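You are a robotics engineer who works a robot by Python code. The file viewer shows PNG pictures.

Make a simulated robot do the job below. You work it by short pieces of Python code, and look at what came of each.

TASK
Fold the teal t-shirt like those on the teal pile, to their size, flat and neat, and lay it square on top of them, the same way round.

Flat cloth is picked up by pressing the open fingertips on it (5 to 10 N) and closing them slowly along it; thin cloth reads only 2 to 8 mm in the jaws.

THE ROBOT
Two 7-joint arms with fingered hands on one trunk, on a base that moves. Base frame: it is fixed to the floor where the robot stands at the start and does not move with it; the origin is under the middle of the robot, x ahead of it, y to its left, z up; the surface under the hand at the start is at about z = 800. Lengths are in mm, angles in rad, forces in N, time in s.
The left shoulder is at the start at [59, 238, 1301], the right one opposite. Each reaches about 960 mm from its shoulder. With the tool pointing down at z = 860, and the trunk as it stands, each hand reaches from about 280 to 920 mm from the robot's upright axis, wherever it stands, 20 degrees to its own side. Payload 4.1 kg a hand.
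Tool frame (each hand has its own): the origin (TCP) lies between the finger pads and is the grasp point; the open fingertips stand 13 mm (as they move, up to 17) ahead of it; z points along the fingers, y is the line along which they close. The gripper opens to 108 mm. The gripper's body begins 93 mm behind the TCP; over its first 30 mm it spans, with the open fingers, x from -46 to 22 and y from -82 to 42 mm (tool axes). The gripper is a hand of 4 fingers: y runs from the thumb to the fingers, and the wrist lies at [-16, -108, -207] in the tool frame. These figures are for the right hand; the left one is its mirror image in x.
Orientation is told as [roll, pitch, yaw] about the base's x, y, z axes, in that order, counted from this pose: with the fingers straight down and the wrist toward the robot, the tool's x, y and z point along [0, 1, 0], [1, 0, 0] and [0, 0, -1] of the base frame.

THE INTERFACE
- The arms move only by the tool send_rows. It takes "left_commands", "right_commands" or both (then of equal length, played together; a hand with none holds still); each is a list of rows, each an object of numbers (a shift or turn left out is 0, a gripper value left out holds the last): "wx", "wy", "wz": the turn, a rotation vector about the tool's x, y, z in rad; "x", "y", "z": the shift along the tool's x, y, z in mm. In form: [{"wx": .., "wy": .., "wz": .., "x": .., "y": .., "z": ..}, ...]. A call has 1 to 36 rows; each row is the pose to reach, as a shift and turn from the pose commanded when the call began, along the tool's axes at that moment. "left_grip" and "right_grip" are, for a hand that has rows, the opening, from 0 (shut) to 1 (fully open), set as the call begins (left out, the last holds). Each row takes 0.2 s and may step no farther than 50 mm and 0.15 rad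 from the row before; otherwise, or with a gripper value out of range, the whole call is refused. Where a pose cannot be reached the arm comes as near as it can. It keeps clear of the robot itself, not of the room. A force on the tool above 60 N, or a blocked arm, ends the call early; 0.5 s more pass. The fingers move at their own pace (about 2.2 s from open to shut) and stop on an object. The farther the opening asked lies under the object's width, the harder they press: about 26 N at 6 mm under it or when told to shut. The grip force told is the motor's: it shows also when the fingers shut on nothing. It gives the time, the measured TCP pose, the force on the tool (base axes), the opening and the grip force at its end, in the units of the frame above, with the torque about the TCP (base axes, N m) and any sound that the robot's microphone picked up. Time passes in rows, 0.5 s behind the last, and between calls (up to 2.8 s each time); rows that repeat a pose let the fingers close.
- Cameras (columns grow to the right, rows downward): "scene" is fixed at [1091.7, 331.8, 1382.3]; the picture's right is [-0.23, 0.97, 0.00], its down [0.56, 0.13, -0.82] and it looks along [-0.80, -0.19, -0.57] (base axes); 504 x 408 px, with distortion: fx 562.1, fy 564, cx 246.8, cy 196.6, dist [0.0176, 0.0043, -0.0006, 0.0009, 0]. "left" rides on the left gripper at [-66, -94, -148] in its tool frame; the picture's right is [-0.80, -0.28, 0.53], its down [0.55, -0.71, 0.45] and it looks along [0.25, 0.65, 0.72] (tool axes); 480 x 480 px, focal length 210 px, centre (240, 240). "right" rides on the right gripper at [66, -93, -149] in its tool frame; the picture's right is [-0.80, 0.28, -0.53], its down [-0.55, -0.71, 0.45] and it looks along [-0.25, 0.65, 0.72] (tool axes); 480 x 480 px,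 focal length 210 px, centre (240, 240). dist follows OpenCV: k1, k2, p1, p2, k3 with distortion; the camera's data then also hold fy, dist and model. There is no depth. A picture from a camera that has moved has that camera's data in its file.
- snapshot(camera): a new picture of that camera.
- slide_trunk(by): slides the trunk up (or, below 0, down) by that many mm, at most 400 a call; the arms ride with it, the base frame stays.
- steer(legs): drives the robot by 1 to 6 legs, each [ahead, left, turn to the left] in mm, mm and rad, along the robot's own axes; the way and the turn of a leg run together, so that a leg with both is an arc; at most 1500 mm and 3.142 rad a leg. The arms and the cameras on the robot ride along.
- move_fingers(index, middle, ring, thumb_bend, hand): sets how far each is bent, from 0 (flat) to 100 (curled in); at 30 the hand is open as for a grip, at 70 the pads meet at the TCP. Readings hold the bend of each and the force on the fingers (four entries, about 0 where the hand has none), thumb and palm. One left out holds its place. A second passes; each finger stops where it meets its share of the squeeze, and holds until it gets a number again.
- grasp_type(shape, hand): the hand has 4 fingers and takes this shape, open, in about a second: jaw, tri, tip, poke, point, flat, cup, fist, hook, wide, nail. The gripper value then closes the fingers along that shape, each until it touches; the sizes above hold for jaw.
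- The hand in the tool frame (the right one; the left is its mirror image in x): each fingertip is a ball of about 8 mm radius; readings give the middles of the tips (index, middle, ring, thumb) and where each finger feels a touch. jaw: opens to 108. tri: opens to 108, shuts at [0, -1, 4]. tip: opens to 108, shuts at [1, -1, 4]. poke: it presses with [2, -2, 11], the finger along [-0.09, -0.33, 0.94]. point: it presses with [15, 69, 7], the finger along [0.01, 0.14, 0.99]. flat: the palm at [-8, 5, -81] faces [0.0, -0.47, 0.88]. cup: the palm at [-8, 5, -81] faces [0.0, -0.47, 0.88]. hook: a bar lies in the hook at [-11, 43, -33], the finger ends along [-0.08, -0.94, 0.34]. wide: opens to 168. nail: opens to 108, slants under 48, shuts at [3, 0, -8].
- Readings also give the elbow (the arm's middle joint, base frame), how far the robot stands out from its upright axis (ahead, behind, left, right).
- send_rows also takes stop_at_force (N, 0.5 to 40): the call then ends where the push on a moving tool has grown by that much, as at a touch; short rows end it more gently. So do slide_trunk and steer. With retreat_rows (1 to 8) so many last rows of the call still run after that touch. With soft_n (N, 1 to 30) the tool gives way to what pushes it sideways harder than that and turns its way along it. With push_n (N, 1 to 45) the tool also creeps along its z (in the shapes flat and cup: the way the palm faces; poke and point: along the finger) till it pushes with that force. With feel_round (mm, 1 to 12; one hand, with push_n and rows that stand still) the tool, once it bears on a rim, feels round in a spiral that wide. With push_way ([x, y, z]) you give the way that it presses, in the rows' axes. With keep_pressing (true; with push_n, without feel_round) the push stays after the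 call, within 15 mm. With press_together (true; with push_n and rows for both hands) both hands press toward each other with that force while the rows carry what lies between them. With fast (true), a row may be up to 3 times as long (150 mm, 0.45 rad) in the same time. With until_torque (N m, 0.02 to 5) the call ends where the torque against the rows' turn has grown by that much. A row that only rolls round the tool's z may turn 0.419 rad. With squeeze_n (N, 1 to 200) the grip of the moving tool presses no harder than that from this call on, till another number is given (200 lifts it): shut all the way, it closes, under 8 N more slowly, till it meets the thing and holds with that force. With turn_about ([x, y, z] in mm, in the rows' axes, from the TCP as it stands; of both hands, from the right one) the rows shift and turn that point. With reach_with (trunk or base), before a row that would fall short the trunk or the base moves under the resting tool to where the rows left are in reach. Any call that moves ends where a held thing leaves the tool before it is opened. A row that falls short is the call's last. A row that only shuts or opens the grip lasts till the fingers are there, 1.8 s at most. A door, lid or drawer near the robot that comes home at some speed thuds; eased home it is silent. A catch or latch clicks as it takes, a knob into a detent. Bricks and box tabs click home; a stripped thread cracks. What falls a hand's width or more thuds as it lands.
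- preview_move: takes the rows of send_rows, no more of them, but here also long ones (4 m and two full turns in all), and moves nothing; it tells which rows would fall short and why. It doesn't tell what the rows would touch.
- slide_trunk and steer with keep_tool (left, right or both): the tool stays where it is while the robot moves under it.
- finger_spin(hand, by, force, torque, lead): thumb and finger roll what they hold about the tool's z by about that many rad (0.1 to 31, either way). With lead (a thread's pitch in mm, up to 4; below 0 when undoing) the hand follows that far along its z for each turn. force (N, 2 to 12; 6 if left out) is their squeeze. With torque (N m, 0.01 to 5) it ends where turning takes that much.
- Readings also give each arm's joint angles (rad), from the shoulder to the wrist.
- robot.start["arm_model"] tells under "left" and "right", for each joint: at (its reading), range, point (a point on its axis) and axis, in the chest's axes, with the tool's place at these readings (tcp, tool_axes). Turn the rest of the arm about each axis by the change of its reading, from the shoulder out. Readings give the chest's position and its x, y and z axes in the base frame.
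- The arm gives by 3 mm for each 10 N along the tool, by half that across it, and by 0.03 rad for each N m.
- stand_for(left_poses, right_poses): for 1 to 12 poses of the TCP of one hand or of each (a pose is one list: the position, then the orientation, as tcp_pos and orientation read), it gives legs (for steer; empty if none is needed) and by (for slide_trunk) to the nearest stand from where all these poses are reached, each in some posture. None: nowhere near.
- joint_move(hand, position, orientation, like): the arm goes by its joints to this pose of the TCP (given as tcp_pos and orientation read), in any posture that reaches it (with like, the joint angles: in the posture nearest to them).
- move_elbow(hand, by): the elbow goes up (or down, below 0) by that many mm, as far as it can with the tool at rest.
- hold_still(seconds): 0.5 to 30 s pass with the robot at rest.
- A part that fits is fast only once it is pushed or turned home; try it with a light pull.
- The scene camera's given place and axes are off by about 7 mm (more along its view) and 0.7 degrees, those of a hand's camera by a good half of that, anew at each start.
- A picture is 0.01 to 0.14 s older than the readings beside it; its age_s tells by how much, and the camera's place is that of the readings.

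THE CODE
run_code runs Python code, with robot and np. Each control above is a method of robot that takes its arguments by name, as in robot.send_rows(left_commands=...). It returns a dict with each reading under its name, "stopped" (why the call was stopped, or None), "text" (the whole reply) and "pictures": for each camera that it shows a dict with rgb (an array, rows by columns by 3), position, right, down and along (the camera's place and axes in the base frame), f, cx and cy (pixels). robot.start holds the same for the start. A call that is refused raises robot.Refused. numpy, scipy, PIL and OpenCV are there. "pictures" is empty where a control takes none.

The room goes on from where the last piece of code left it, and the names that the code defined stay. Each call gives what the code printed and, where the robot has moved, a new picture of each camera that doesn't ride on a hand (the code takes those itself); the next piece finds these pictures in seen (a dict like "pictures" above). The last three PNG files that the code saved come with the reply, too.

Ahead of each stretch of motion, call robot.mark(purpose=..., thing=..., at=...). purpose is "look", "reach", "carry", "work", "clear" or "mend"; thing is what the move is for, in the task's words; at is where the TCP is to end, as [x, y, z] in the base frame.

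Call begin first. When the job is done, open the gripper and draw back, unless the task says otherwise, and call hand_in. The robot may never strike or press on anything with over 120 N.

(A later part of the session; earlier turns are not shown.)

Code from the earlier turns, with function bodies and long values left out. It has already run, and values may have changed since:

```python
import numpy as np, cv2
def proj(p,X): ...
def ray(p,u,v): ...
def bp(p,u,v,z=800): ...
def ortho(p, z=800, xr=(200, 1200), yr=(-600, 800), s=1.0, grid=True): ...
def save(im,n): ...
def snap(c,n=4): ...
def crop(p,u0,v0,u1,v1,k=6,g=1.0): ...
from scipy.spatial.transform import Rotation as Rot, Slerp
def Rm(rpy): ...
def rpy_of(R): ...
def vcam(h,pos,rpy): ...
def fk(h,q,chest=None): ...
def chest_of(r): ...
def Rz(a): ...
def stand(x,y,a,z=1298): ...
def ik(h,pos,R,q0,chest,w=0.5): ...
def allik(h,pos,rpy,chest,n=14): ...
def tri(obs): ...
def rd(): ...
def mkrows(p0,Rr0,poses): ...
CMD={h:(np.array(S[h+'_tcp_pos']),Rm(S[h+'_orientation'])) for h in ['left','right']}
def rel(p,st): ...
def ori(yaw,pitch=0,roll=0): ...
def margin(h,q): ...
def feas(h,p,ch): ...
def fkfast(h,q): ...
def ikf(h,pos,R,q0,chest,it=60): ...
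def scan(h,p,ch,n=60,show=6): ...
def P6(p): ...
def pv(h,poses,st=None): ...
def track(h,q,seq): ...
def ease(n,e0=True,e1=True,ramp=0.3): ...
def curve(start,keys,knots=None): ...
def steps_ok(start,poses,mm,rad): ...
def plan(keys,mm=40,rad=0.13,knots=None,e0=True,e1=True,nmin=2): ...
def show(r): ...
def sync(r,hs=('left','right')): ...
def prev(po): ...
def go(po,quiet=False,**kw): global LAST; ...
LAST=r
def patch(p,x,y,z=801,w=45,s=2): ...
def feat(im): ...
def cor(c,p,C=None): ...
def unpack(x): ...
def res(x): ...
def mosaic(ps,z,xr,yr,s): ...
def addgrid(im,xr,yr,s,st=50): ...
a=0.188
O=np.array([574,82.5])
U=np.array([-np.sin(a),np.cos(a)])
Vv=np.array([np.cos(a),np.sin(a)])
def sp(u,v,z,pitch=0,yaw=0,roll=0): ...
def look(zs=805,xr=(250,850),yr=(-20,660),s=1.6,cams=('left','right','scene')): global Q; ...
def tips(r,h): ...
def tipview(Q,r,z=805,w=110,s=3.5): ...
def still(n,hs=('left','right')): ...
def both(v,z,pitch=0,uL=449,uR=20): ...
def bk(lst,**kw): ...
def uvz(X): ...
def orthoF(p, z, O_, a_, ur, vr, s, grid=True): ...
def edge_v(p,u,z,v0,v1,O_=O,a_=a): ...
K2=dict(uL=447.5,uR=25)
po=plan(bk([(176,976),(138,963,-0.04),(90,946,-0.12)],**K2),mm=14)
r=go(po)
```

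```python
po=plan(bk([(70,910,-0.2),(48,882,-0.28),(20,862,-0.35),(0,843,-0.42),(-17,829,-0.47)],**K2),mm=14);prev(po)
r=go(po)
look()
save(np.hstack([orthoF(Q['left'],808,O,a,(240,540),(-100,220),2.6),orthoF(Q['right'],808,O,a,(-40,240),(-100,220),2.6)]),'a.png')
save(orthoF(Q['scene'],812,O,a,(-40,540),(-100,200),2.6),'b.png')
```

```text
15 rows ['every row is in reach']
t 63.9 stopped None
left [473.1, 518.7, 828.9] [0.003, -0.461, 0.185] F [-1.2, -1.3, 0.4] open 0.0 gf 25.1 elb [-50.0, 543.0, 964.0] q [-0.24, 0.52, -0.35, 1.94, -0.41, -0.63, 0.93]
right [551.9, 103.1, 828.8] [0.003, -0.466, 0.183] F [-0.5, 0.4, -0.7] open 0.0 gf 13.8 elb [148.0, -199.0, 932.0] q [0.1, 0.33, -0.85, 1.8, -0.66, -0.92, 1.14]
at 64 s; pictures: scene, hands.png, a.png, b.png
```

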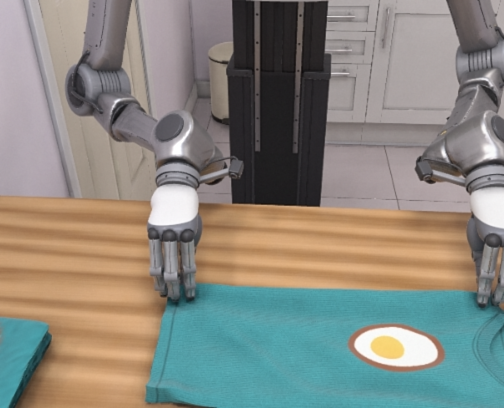

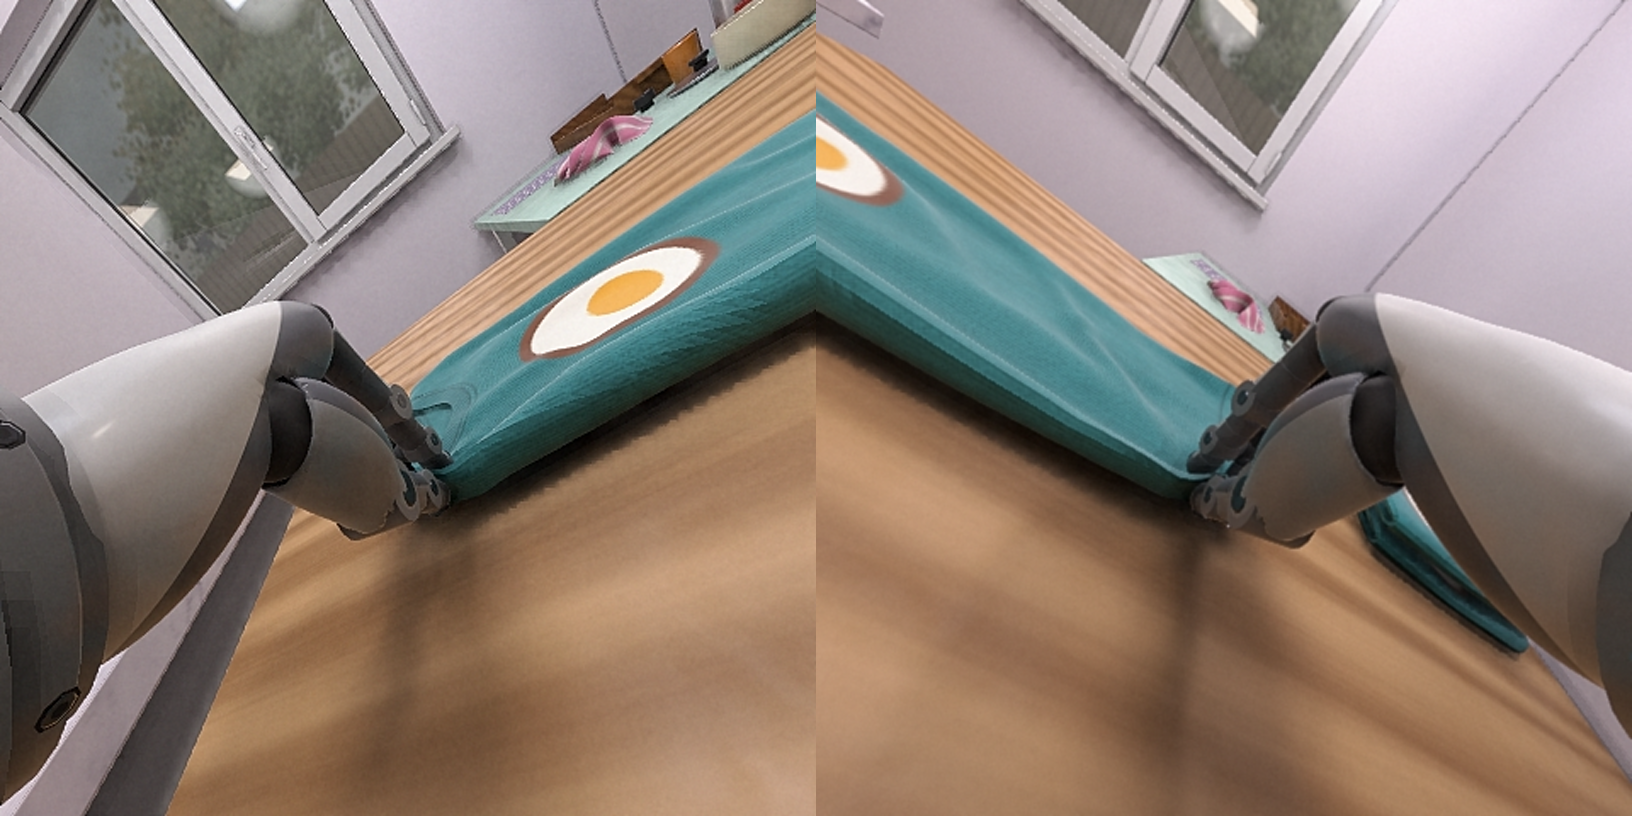

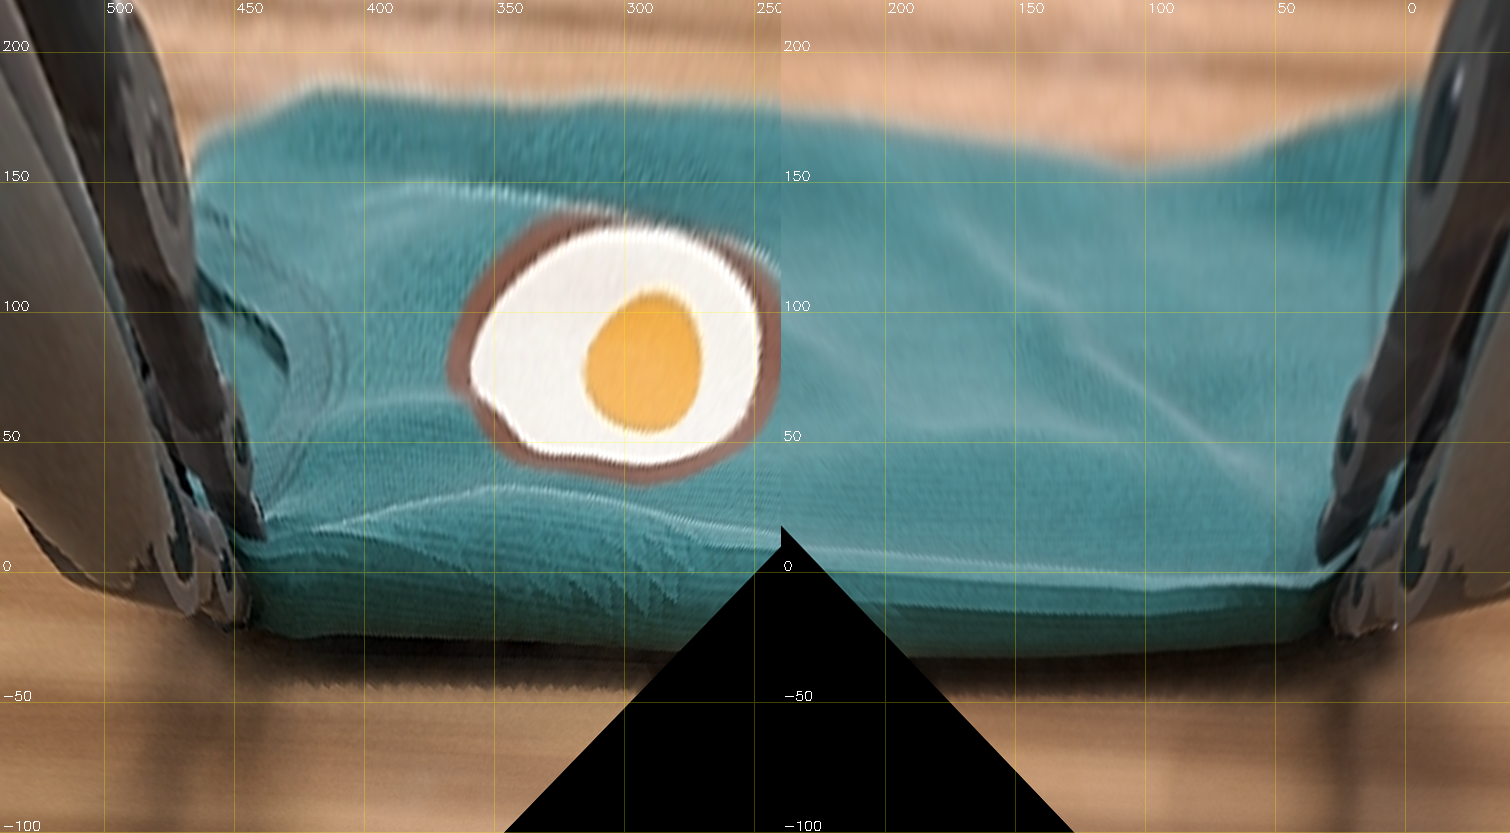

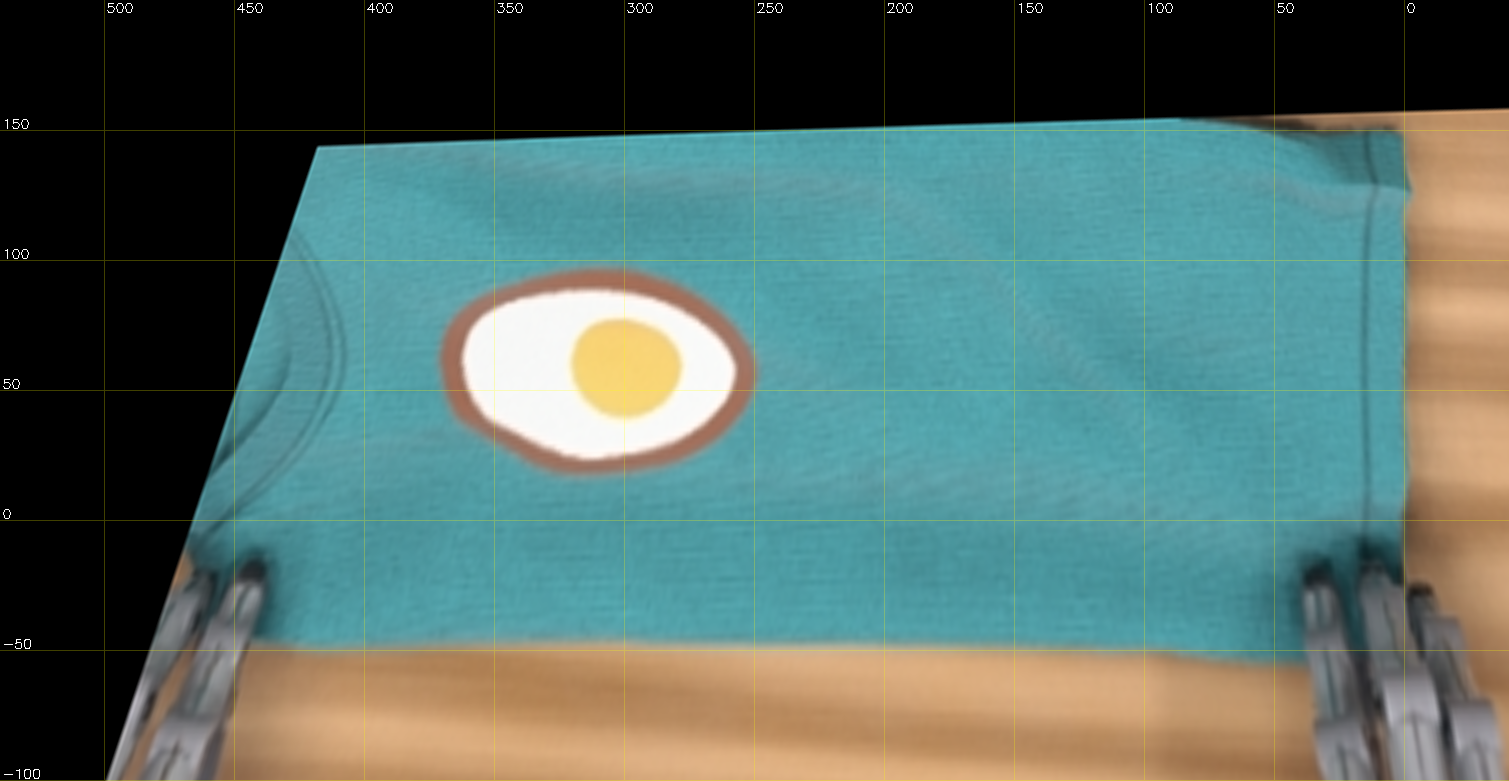

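```python
po=bk([(-18,830,-0.47),(-20,831,-0.47),(-24,833,-0.47),(-30,837,-0.47),(-37,845,-0.45),(-42,858,-0.4),(-42,877,-0.31),(-37,898,-0.2),(-28,915,-0.09),(-22,922,0)],**K2)
po={h:[P6(p) for p in v] for h,v in po.items()};prev(po)
robot.mark(purpose='clear',thing='teal t-shirt',at=sp(25,-22,922)[:3])
r=go(po,left_grip=0.46,right_grip=0.46)
look();Q7=Q
save(np.hstack([orthoF(Q['left'],812,O,a,(240,540),(-100,220),2.6),orthoF(Q['right'],812,O,a,(-40,240),(-100,220),2.6)]),'a.png')
save(orthoF(Q['scene'],812,O,a,(-40,540),(-100,200),2.6),'b.png')
```

```text
10 rows ['every row is in reach']
t 66.5 stopped None
left [468.3, 518.1, 922.3] [0.0, 0.009, 0.19] F [-1.2, -0.8, -1.5] open 49.5 gf 0.1 elb [63.0, 655.0, 1040.0] q [0.08, 0.85, -0.4, 2.26, 0.35, -1.41, 0.87]
right [547.6, 102.7, 921.6] [0.002, 0.004, 0.187] F [-1.6, 0.1, -1.4] open 50.4 gf 0.1 elb [256.9, -163.0, 962.0] q [0.38, 0.28, -0.72, 2.07, 0.02, -1.67, 0.79]
at 66 s; pictures: scene, hands.png, a.png, b.png
```

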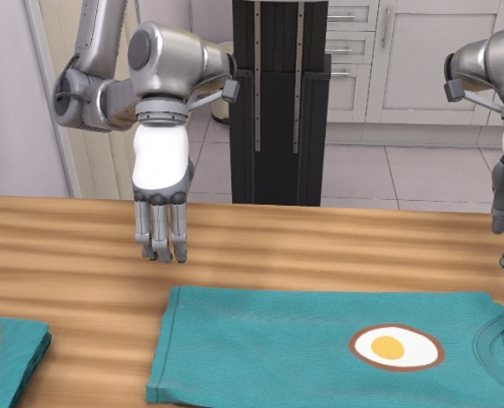

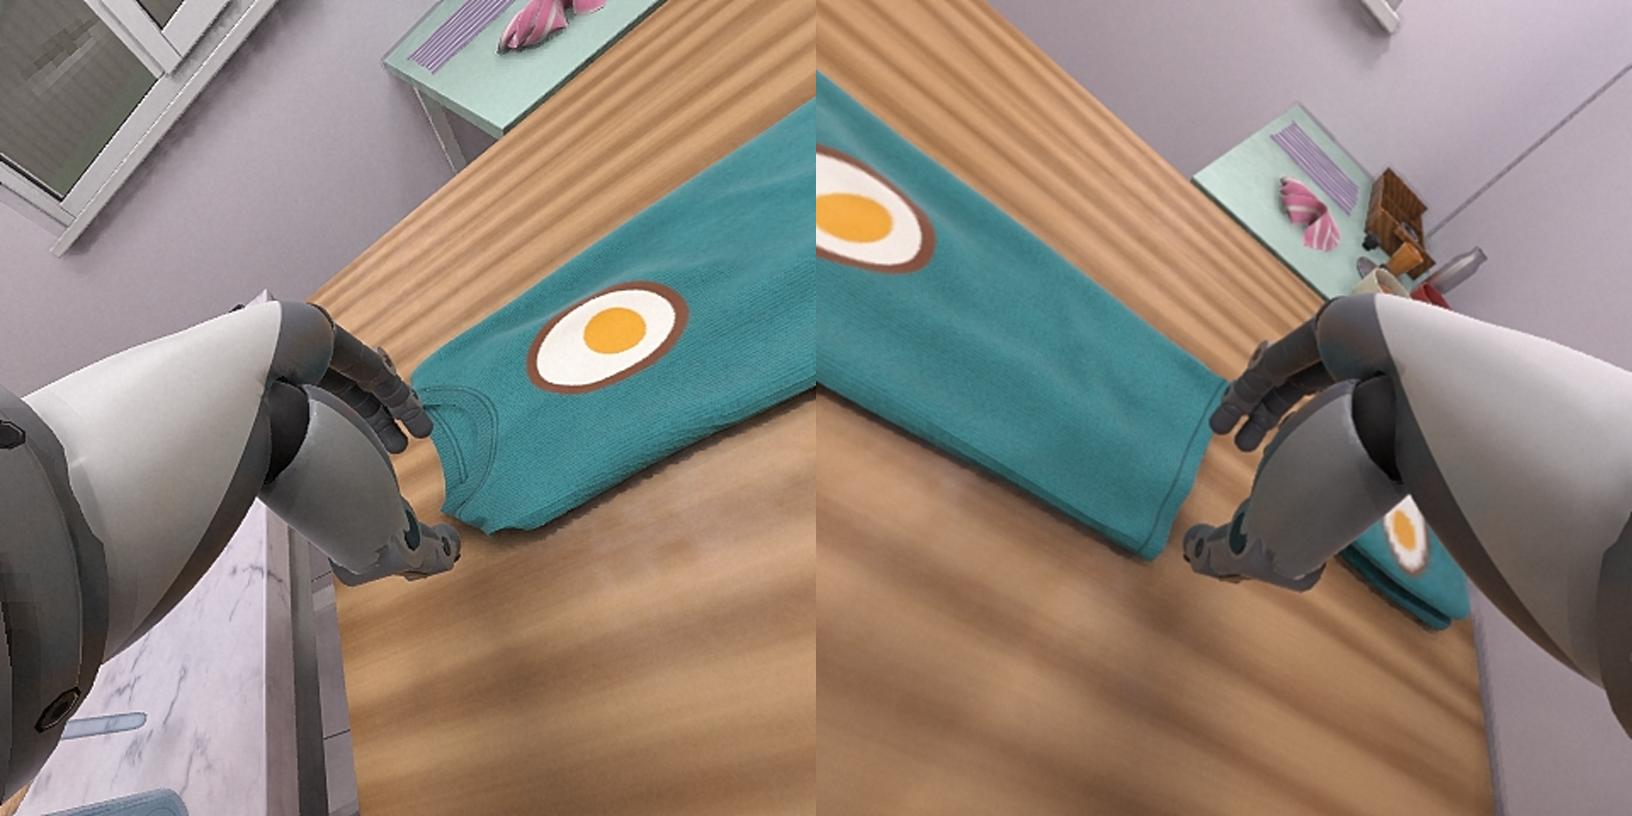

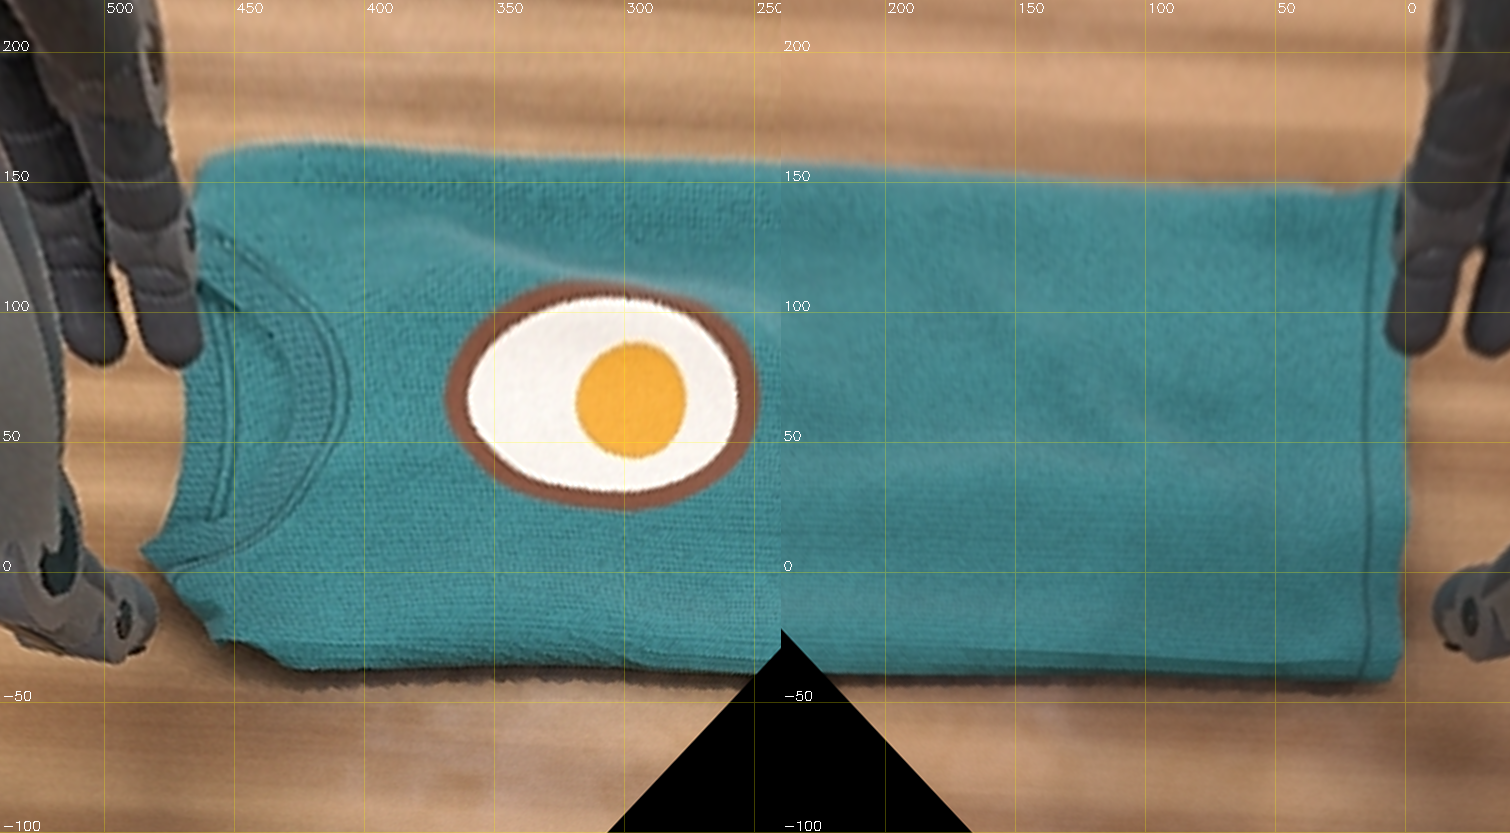

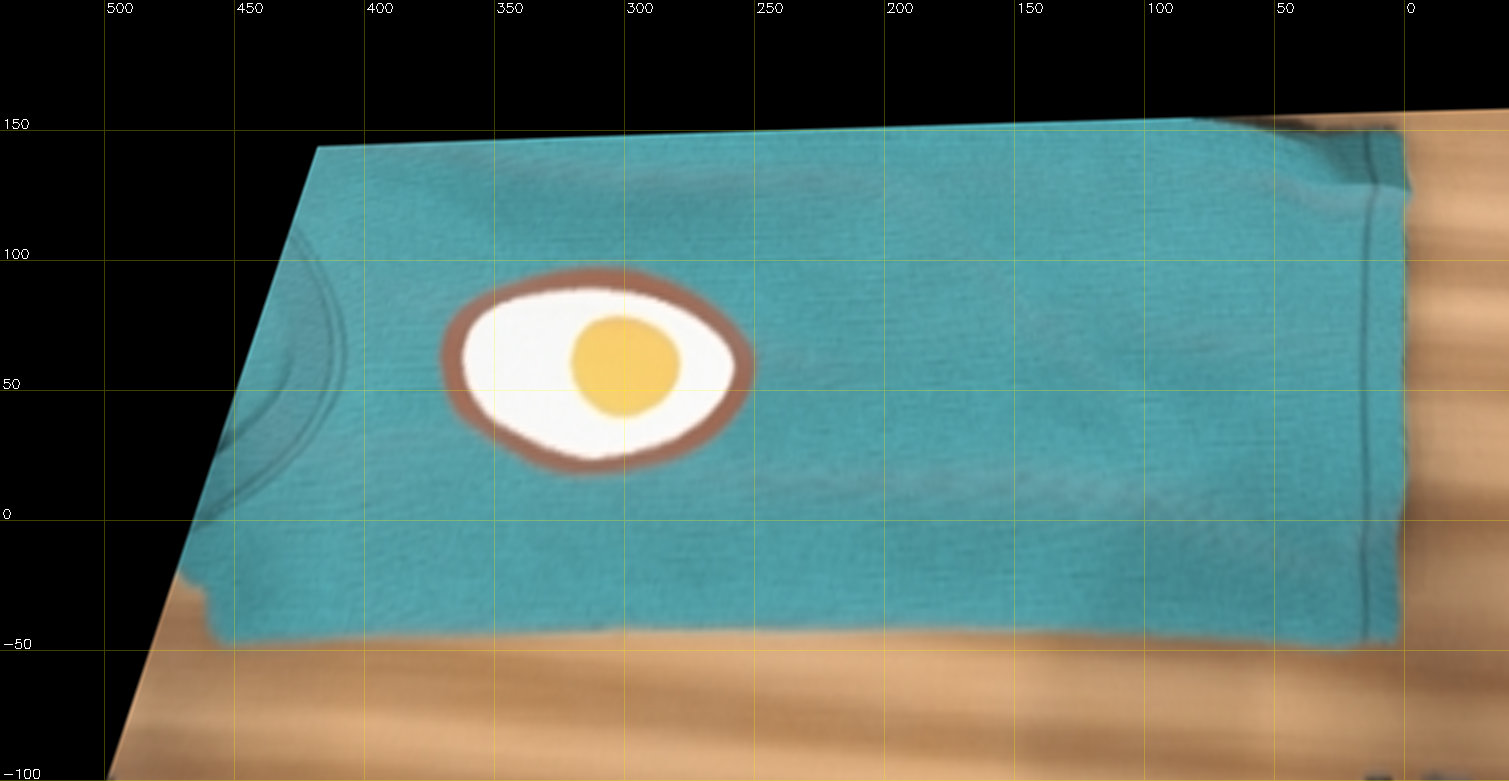

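```python
save(crop(Q7['left'],240,215,350,335,8,0.7),'a.png')
c0=stand(-0.6,-2,0);c1=stand(-12.1,127.5,0.093)
H=[([564.2,14.1,1051.1,0,0,0],c0,[.586,-.185,-.545,1.96,-.278,-2.004,.588],[288,-131,996]),
([609.3,19.3,1020.4,0,-.1,-.1],c0,[.63,-.024,-.688,1.848,-.218,-1.852,.876],[312,-184,999]),
([608.8,15.4,1021,0,-.098,-.1],c1,[.48,.234,-.435,2.098,-.084,-1.855,.726],[293,-142,979]),
([604.7,24.6,1014.5,0,-.096,-.78],c1,[.54,-.09,-.35,1.79,-.68,-2.01,1.0],[286,-18,983]),
([668.5,122.3,830.3,0,0,.185],c1,[.53,.23,-.7,1.5,.07,-1.25,.78],[305,-129,985]),
([639.3,115.1,867.2,0,0,.188],c1,[.49,.25,-.68,1.69,.08,-1.39,.76],[293,-142,979]),
([521.4,92.2,1000.2,0,0,.188],c1,[.46,.26,-.66,2.26,.08,-1.93,.77],[283,-149,973]),
([604.7,109,939.8,0,.084,.189],c1,[.54,.25,-.62,1.9,.18,-1.7,.74],[310,-139,990]),
([717.2,130.2,825.8,0,.403,.19],c1,[.9,.14,-.67,.94,.53,-1.36,.58],[400,-57,1078]),
([722.4,131.1,899.7,0,.124,.19],c1,[.78,.23,-.65,1.36,.33,-1.4,.71],[379,-106,1049]),
([527.4,94.6,819.5,0,0,.192],c1,[.26,.35,-.83,1.92,-.06,-1.39,.88],[212,-194,949]),
([614.7,109.6,897.6,0,0,.185],c1,[.49,.3,-.71,1.84,.1,-1.5,.81],[295,-161,983]),
([528,121.5,818.8,0,0,.038],c1,[.28,.25,-.86,1.85,-.18,-1.48,1.02],[215,-155,942]),
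([613.5,117.4,897.7,0,0,.189],c1,[.5,.3,-.73,1.83,.09,-1.5,.83],[298,-158,985]),
([738.7,139.3,985.4,0,0,.188],c1,[.83,.25,-.61,1.49,.29,-1.48,.72],[394,-107,1067]),
([657.9,123.3,945,0,-.112,.187],c1,[.58,.3,-.69,1.8,.08,-1.46,.81],[324,-150,1002]),
([551.9,103.1,828.8,0,-.466,.183],c1,[.1,.33,-.85,1.8,-.66,-.92,1.14],[148,-199,932]),
([547.6,102.7,921.6,0,0,.187],c1,[.38,.28,-.72,2.07,.02,-1.67,.79],[257,-163,962])]
def seg(A,B,n=12):
    g=Slerp([0,1],Rot.from_matrix([Rm(A[0][3:]),Rm(B[0][3:])]));gc=Slerp([0,1],Rot.from_matrix([A[1][1],B[1][1]]))
    return [((1-s)*np.array(A[0][:3])+s*np.array(B[0][:3]),g(s).as_matrix(),((1-s)*A[1][0]+s*B[1][0],gc(s).as_matrix())) for s in np.linspace(0,1,n+1)]
for A,B in zip(H[:-1],H[1:]):
    o=track('right',A[2],seg(A,B));print(o[-1][2].round(),B[3],(np.array(B[3])-o[-1][2]).round(),(np.array(B[2])-o[-1][0]).round(2))
```

```text
[ 286. -141.  991.] [312, -184, 999] [ 26. -43.   8.] [ 0.06  0.13 -0.11  0.05  0.14 -0.06  0.16]
[ 296. -140.  978.] [293, -142, 979] [-3. -2.  1.] [ 0.  0.  0.  0. -0. -0. -0.]
[286. -10. 982.] [286, -18, 983] [ 0. -8.  1.] [ 0.01  0.02 -0.02  0.01  0.02 -0.    0.02]
[276. -72. 965.] [305, -129, 985] [ 29. -57.  20.] [ 0.07  0.18 -0.22  0.04  0.13  0.01  0.24]
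[ 298. -142.  979.] [293, -142, 979] [-5. -0. -0.] [-0.   -0.01  0.01  0.   -0.    0.   -0.01]
[ 284. -147.  972.] [283, -149, 973] [-1. -2.  1.] [ 0.01  0.    0.    0.    0.01 -0.    0.  ]
[ 313. -136.  989.] [310, -139, 990] [-3. -3.  1.] [ 0.    0.    0.    0.01  0.   -0.    0.01]
[ 400.  -46. 1076.] [400, -57, 1078] [ -0. -11.   2.] [ 0.01  0.03 -0.05  0.03  0.04  0.    0.03]
[ 382. -104. 1048.] [379, -106, 1049] [-3. -2.  1.] [ 0.   -0.    0.01  0.   -0.   -0.    0.  ]
[ 209. -189.  945.] [212, -194, 949] [ 3. -5.  4.] [ 0.01  0.01 -0.01 -0.    0.01 -0.    0.02]
[ 300. -162.  984.] [295, -161, 983] [-5.  1. -1.] [-0.   -0.01  0.02  0.01 -0.01 -0.   -0.01]
[ 213. -150.  939.] [215, -155, 942] [ 2. -5.  3.] [ 0.01  0.01 -0.01  0.    0.01 -0.    0.02]
[ 301. -156.  984.] [298, -158, 985] [-3. -2.  1.] [ 0.   -0.    0.    0.   -0.01  0.    0.  ]
[ 399. -107. 1068.] [394, -107, 1067] [-5. -0. -1.] [-0.   -0.01  0.02  0.01 -0.01 -0.01 -0.01]
[ 326. -146. 1000.] [324, -150, 1002] [-2. -4.  2.] [ 0.01  0.01 -0.    0.01  0.01 -0.    0.01]
[ 150. -198.  932.] [148, -199, 932] [-2. -1. -0.] [ 0.   -0.01  0.    0.    0.    0.   -0.  ]
[ 262. -165.  963.] [257, -163, 962] [-5.  2. -1.] [-0.01 -0.02  0.01  0.   -0.01 -0.01 -0.02]
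at 66 s; pictures: a.png
```

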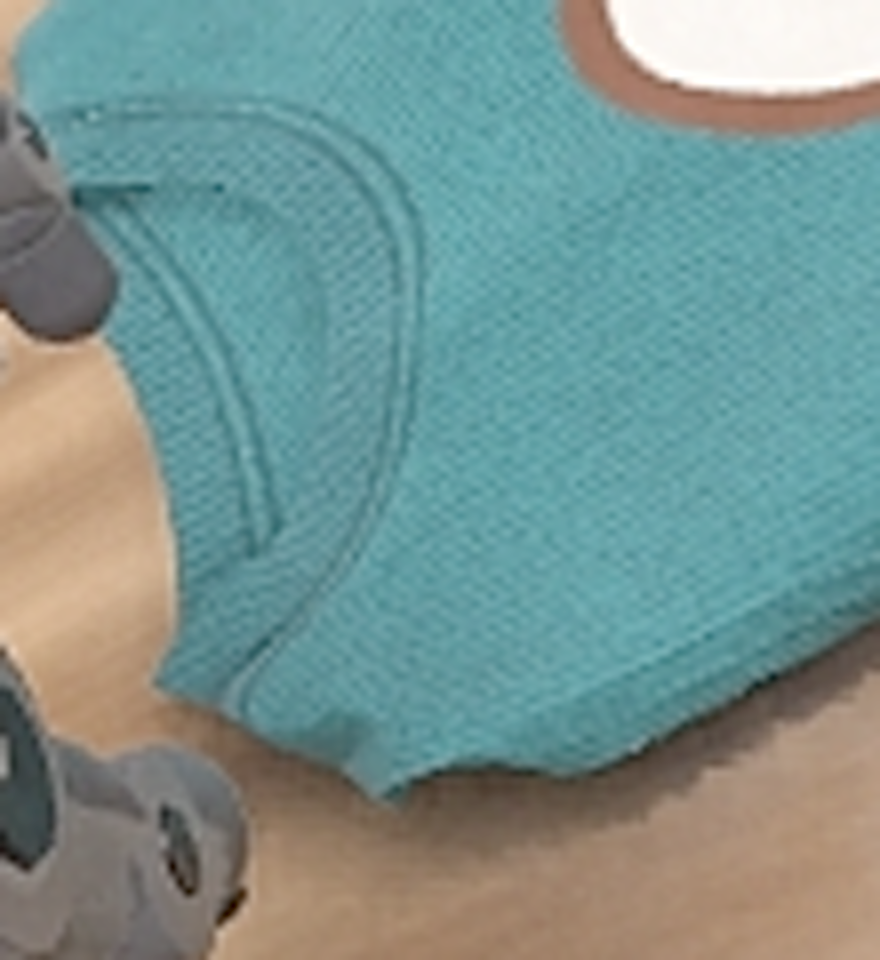

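```python
b=0.138;PO=np.array([657.,-141.]);PS=np.array([np.cos(b),np.sin(b)]);PL=np.array([-np.sin(b),np.cos(b)])
def wall(p): return (p[0]-355)*-0.140+(p[1]+344)*0.990
HW=70
def pair(c,z,ang,tl,tr,hw=HW,lean=0.0):
    # ang: direction of the collar side; tilt: fingers toward the collar side
    f=np.array([np.cos(ang),np.sin(ang)]);l=np.array([-f[1],f[0]]);c=np.array(c,float)
    return (np.r_[c+hw*l,z],Rz(ang-np.pi)@Rm([0,tl,0])),(np.r_[c-hw*l,z],Rz(ang)@Rm([0,-tr,0])@Rot.from_euler('y',lean).as_matrix())
def interp(A,B,n):
    g=Slerp([0,1],Rot.from_matrix([A[1],B[1]]));return [((1-s)*A[0]+s*B[0],g(s).as_matrix()) for s in np.linspace(0,1,n+1)[1:]]
def tobase(P_,st): A=Rz(-st[2]);return (A@(P_[0]-[st[0],st[1],0]),A@P_[1])
def frombase(P_,st): A=Rz(st[2]);return (A@P_[0]+[st[0],st[1],0],A@P_[1])
GC=O+235*U+60*Vv;A0=a+np.pi/2
def build(sg,spl,zc=1298):
    # list of (left,right,stand)
    cur=(-12.1,127.5,0.093);L=[]
    def add(prs,st): L.extend([(p[0],p[1],st) for p in prs])
    def line(A,B,n=8): return list(zip(interp(A[0],B[0],n),interp(A[1],B[1],n)))
    S0=(CMD['left'],CMD['right'])
    for s in np.linspace(0,1,5): add([S0],tuple((1-s)*np.array(cur)+s*np.array(sg)))
    G1=pair(GC,870,A0,0,0);add(line(S0,G1,14),sg);marks={'pre':len(L)-1}
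    G2=pair(GC,820,A0,0,0);add(line(G1,G2,3),sg);marks['grasp']=len(L)-1
    G3=pair(GC,1070,A0,0,0.25);add(line(G2,G3,8),sg);marks['up']=len(L)-1
    ang=b-spl[2]+sg[2]
    cT=frombase(tobase((np.r_[PO+130*PS,0],np.eye(3)),spl),sg)[0][:2]
    for s in np.linspace(0,1,13)[1:]: add([pair((1-s)*GC+s*cT,1070+35*s,A0+(ang-A0)*s,1.1*s,0.25+0.6*s)],sg)
    marks['turned']=len(L)-1
    T0=pair(PO+130*PS,1105,b,1.1,0.85);add([T0],spl)
    T1=pair(PO+240*PS,1080,b,1.4,1.15);add(line(T0,T1),spl);marks['far']=len(L)-1
    T2=pair(PO+130*PS,975,b,1.1,0.9);add(line(T1,T2),spl);marks['mid']=len(L)-1
    T3=pair(PO+22*PS,862,b,0.65,0.55);add(line(T2,T3),spl);marks['down']=len(L)-1
    T4=pair(PO-30*PS,930,b,0.65,0.45);add(line(T3,T4,4),spl);marks['off']=len(L)-1
    return L,marks
def sim(L,marks,zc=1298,verbose=True,q0=None):
    out={}
    for i,h in enumerate(['left','right']):
        q=np.array(LAST[h+'_joint angles']) if q0 is None else q0[h];rec=[]
        for k,x in enumerate(L):
            q,e,el=ikf(h,x[i][0],x[i][1],q,stand(*x[2],zc));rec.append((q,e,el))
        out[h]=rec
        if verbose:
            for m,k in marks.items(): print(' ',h,m,'err',round(max(r_[1] for r_ in rec[max(0,k-6):k+1]),1),rec[k][0].round(2),rec[k][2].round(),'wall',round(wall(rec[k][2])))
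    return out
for sg,spl in [((-12.1,127.5,0.3),(5,60,-0.25)),((-12.1,127.5,0.3),(70,140,-0.35))]:
    print(sg,spl);L_,mk=build(sg,spl);o=sim(L_,mk)
```

```text
(-12.1, 127.5, 0.3) (5, 60, -0.25)
  left pre err 0.0 [ 0.81  0.57 -1.    1.73  1.35 -1.1  -0.63] [ 227.  607. 1094.] wall 959
  left grasp err 0.0 [ 0.77  0.53 -1.03  1.62  1.33 -1.05 -0.71] [ 222.  593. 1074.] wall 946
  left up err 0.0 [ 1.04  0.69 -0.82  1.94  1.56 -1.31 -0.38] [ 263.  637. 1189.] wall 984
  left turned err 0.0 [ 1.44  0.53 -1.33  1.52  1.07 -1.53 -1.46] [ 347.  555. 1297.] wall 891
  left far err 0.0 [ 1.4   0.44 -1.49  1.18  0.77 -1.26 -1.51] [ 529.  211. 1265.] wall 525
  left mid err 0.0 [ 1.29  0.44 -1.44  1.4   0.92 -1.37 -1.43] [ 523.  227. 1223.] wall 542
  left down err 0.0 [ 1.16  0.37 -1.35  1.36  1.23 -1.37 -1.54] [ 505.  220. 1169.] wall 537
  left off err 0.0 [ 1.2   0.44 -1.31  1.64  1.26 -1.49 -1.34] [ 517.  238. 1196.] wall 554
  right pre err 0.1 [ 0.94  0.32 -0.8   1.15  1.3  -1.14 -0.76] [ 463.  -19. 1103.] wall 307
  right grasp err 0.1 [ 0.92  0.26 -0.82  1.01  1.32 -1.08 -0.88] [ 452.   -1. 1091.] wall 326
  right up err 0.0 [ 1.    0.48 -0.58  1.47  1.49 -1.25 -0.59] [ 492.  -68. 1149.] wall 254
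  right turned err 0.0 [ 0.65  0.08 -0.26  1.54  0.09 -0.61  0.19] [ 374.    6. 1009.] wall 343
  right far err 0.1 [ 0.89 -0.04 -0.15  0.8   0.14  0.17  0.05] [ 338. -198. 1074.] wall 147
  right mid err 0.0 [ 0.53  0.03 -0.28  1.28  0.05 -0.21  0.15] [ 235. -226.  981.] wall 134
  right down err 0.0 [ 0.32  0.15 -0.4   1.51  0.08 -0.55  0.19] [ 156. -258.  946.] wall 113
  right off err 0.0 [ 0.3   0.24 -0.42  1.84  0.13 -0.92  0.24] [ 139. -291.  948.] wall 83
(-12.1, 127.5, 0.3) (70, 140, -0.35)
  left pre err 0.0 [ 0.81  0.57 -1.    1.73  1.35 -1.1  -0.63] [ 227.  607. 1094.] wall 959
  left grasp err 0.0 [ 0.77  0.53 -1.03  1.62  1.33 -1.05 -0.71] [ 222.  593. 1074.] wall 946
  left up err 0.0 [ 1.04  0.69 -0.82  1.94  1.56 -1.31 -0.38] [ 263.  637. 1189.] wall 984
  left turned err 0.0 [ 1.46  0.51 -1.35  1.63  1.1  -1.62 -1.25] [ 352.  547. 1301.] wall 882
  left far err 0.0 [ 1.42  0.47 -1.53  1.36  0.78 -1.42 -1.3 ] [ 609.  244. 1275.] wall 547
  left mid err 0.0 [ 1.3   0.43 -1.47  1.51  0.93 -1.47 -1.21] [ 601.  246. 1226.] wall 550
  left down err 0.0 [ 1.15  0.35 -1.38  1.46  1.2  -1.39 -1.31] [ 579.  242. 1164.] wall 548
  left off err 0.0 [ 1.21  0.38 -1.33  1.7   1.24 -1.51 -1.12] [ 590.  245. 1190.] wall 550
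  right pre err 0.1 [ 0.94  0.32 -0.8   1.15  1.3  -1.14 -0.76] [ 463.  -19. 1103.] wall 307
  right grasp err 0.1 [ 0.92  0.26 -0.82  1.01  1.32 -1.08 -0.88] [ 452.   -1. 1091.] wall 326
  right up err 0.0 [ 1.    0.48 -0.58  1.47  1.49 -1.25 -0.59] [ 492.  -68. 1149.] wall 254
  right turned err 0.0 [ 0.58  0.18 -0.29  1.69  0.29 -0.65  0.11] [372. -40. 999.] wall 299
  right far err 0.0 [ 0.77  0.1  -0.35  1.09  0.43  0.05 -0.05] [ 337. -196. 1042.] wall 149
  right mid err 0.3 [ 0.46  0.17 -0.37  1.46  0.33 -0.26 -0.  ] [ 235. -210.  971.] wall 149
  right down err 0.3 [ 0.27  0.27 -0.42  1.64  0.31 -0.56  0.05] [ 155. -230.  946.] wall 141
  right off err 0.3 [ 0.24  0.36 -0.4   1.94  0.33 -0.9   0.15] [ 134. -262.  954.] wall 112
at 66 s; pictures: none, as the robot has not moved
```

```python
cur=(-12.1,127.5,0.093)
for zc in (1298,1230):
    print(zc);L_,mk=build(cur,(3,70,-0.25));o=sim(L_,mk,zc)
def pvL(L,idx,dz=0):
    po={'left':[],'right':[]}
    for k in idx:
        for i,h in enumerate(po):
            p=frombase(tobase(L[k][i],L[k][2]),cur);po[h].append((p[0]-[0,0,dz],p[1]))
    return prev(po)
idx=list(range(6,len(L_),3))+[len(L_)-1]
print(mk,idx)
pvL(L_,idx);pvL(L_,idx,-68)
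L2,mk=build((-12.1,127.5,0.25),(3,70,-0.25));pvL(L2,idx)
```

```text
1298
  left pre err 0.0 [ 0.63  0.81 -0.89  1.91  1.31 -1.04 -0.53] [ 246.  633. 1099.] wall 982
  left grasp err 0.0 [ 0.59  0.76 -0.92  1.81  1.28 -0.99 -0.61] [ 240.  620. 1078.] wall 970
  left up err 0.0 [ 0.87  0.96 -0.7   2.12  1.58 -1.25 -0.3 ] [ 283.  661. 1196.] wall 1005
  left turned err 0.0 [ 1.44  0.5  -1.32  1.48  1.06 -1.54 -1.48] [ 430.  461. 1292.] wall 787
  left far err 0.0 [ 1.4   0.41 -1.48  1.13  0.77 -1.26 -1.52] [ 525.  209. 1262.] wall 523
  left mid err 0.0 [ 1.28  0.41 -1.42  1.36  0.91 -1.37 -1.44] [ 519.  226. 1219.] wall 541
  left down err 0.0 [ 1.15  0.34 -1.34  1.32  1.22 -1.38 -1.55] [ 500.  218. 1166.] wall 536
  left off err 0.0 [ 1.2   0.41 -1.29  1.61  1.25 -1.51 -1.35] [ 512.  238. 1191.] wall 554
  right pre err 0.1 [ 1.16 -0.02 -0.85  0.68  1.42 -1.12 -1.02] [ 424.   35. 1152.] wall 365
  right grasp err 10.5 [ 1.17 -0.08 -0.97  0.5   1.56 -1.02 -1.17] [ 403.   96. 1174.] wall 429
  right up err 0.1 [ 1.24  0.27 -0.81  1.18  1.67 -1.15 -0.75] [ 467.  -60. 1205.] wall 265
  right turned err 0.0 [ 0.66  0.19 -0.36  1.52  0.06 -0.57  0.36] [ 352. -106. 1018.] wall 236
  right far err 0.1 [ 0.9  -0.04 -0.13  0.74  0.01  0.21  0.18] [ 340. -190. 1079.] wall 155
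  right mid err 0.0 [ 0.54  0.08 -0.33  1.24 -0.07 -0.17  0.33] [ 235. -234.  985.] wall 126
  right down err 0.0 [ 0.35  0.25 -0.51  1.49  0.03 -0.5   0.39] [ 157. -286.  957.] wall 85
  right off err 0.0 [ 0.34  0.39 -0.53  1.83  0.13 -0.86  0.43] [ 139. -333.  968.] wall 41
1230
  left pre err 0.0 [ 0.64  0.81 -0.73  2.01  1.34 -1.21 -0.46] [ 249.  634. 1036.] wall 983
  left grasp err 0.0 [ 0.59  0.77 -0.77  1.94  1.29 -1.15 -0.53] [ 239.  624. 1015.] wall 975
  left up err 0.0 [ 0.92  0.92 -0.54  2.12  1.65 -1.42 -0.23] [ 300.  649. 1137.] wall 991
  left turned err 0.0 [ 1.49  0.51 -1.2   1.48  1.1  -1.66 -1.53] [ 432.  459. 1247.] wall 784
  left far err 0.0 [ 1.45  0.44 -1.37  1.18  0.79 -1.36 -1.6 ] [ 529.  214. 1220.] wall 528
  left mid err 0.0 [ 1.32  0.45 -1.3   1.43  0.94 -1.5  -1.49] [ 525.  233. 1174.] wall 547
  left down err 0.0 [ 1.18  0.38 -1.21  1.43  1.23 -1.53 -1.52] [ 509.  230. 1117.] wall 546
  left off err 0.0 [ 1.23  0.43 -1.15  1.67  1.29 -1.65 -1.34] [ 518.  240. 1141.] wall 555
  right pre err 0.2 [ 1.15  0.04 -0.75  0.92  1.3  -1.26 -0.85] [ 433.   10. 1085.] wall 339
  right grasp err 0.2 [ 1.13 -0.01 -0.76  0.76  1.31 -1.19 -0.97] [ 423.   29. 1077.] wall 359
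  right up err 0.0 [ 1.24  0.18 -0.53  1.2   1.47 -1.38 -0.67] [ 463.  -33. 1133.] wall 293
  right turned err 0.0 [ 0.74  0.12 -0.24  1.6   0.14 -0.75  0.2 ] [370. -77. 968.] wall 262
  right far err 0.0 [ 0.91 -0.01 -0.14  0.96  0.13 -0.01  0.08] [ 342. -200. 1015.] wall 145
  right mid err 0.0 [ 0.57  0.07 -0.27  1.42  0.09 -0.38  0.16] [ 246. -233.  924.] wall 126
  right down err 0.0 [ 0.37  0.18 -0.37  1.67  0.14 -0.73  0.19] [ 167. -264.  887.] wall 105
  right off err 0.0 [ 0.38  0.26 -0.37  1.96  0.2  -1.09  0.25] [ 165. -295.  895.] wall 75
{'pre': 18, 'grasp': 21, 'up': 29, 'turned': 41, 'far': 50, 'mid': 58, 'down': 66, 'off': 70} [6, 9, 12, 15, 18, 21, 24, 27, 30, 33, 36, 39, 42, 45, 48, 51, 54, 57, 60, 63, 66, 69, 70]
23 rows ['right hand would fall short: row 6 (row 6: the arm is stretched; short by 25.0 mm and 0.0 rad; another posture of the arm reaches the last pose; with reach_with the robot looks for a place from which the rows are in reach)']
23 rows ['every row is in reach']
23 rows ['every row is in reach']
at 66 s; pictures: scene
```

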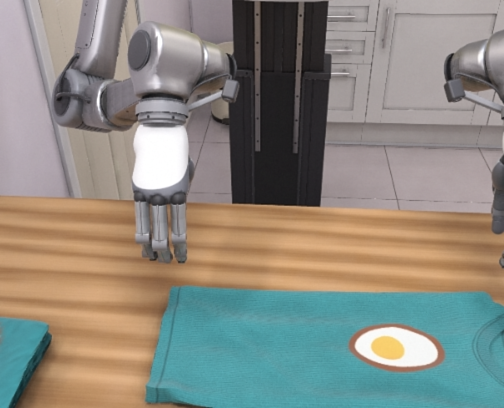

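```python
G=pair(GC,838,A0,0,0);print(uvz(G[0][0]),uvz(G[1][0]))
robot.mark(purpose='reach',thing='teal t-shirt, middle fold line',at=[float(x) for x in G[1][0]])
r=robot.steer(legs=[[0,0,0.19]],keep_tool='left');LAST=r;show(r);sync(r);print(r['robot x, y, heading'])
G1=pair(GC,872,A0,0,0)
po=plan({'left':[G1[0],G[0]],'right':[G1[1],G[1]]},knots=[0,0.88,1],rad=0.145);r=prev(po)
if 'every row' in r['text'] and not LAST['stopped']:
    r=go(po,left_grip=0.52,right_grip=0.52)
    look();Q8=Q
    save(tipview(Q,LAST,z=812),'a.png')
```

```text
[235. -10. 838.] [235. 130. 838.]
t 68.7 stopped None
left [469.2, 517.8, 922.6] [0.005, 0.009, 0.19] F [-2.2, 0.4, 0.8] open 49.5 gf 0.0 elb [62.0, 637.0, 1024.0] q [0.33, 0.71, -0.59, 2.14, 0.35, -1.44, 0.8]
right [542.0, 208.1, 921.8] [0.0, 0.002, 0.375] F [-1.8, -0.6, -0.9] open 50.4 gf 0.0 elb [306.0, -106.0, 961.0] q [0.38, 0.28, -0.72, 2.07, 0.02, -1.67, 0.79]
[-16.8, 127.0, 0.285]
15 rows ['every row is in reach']
t 72.9 stopped None
left [520.2, 311.7, 837.7] [0.0, 0.002, -1.382] F [3.5, -1.6, -1.3] open 55.8 gf 0.1 elb [219.0, 598.0, 1077.0] q [0.76, 0.56, -0.99, 1.69, 1.31, -1.08, -0.67]
right [658.4, 337.8, 838.1] [0.0, 0.0, 1.756] F [-1.5, -0.3, -2.5] open 55.8 gf 0.0 elb [447.0, -7.0, 1093.0] q [0.93, 0.25, -0.78, 1.05, 1.27, -1.12, -0.84]
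at 73 s; pictures: scene, hands.png, a.png
```

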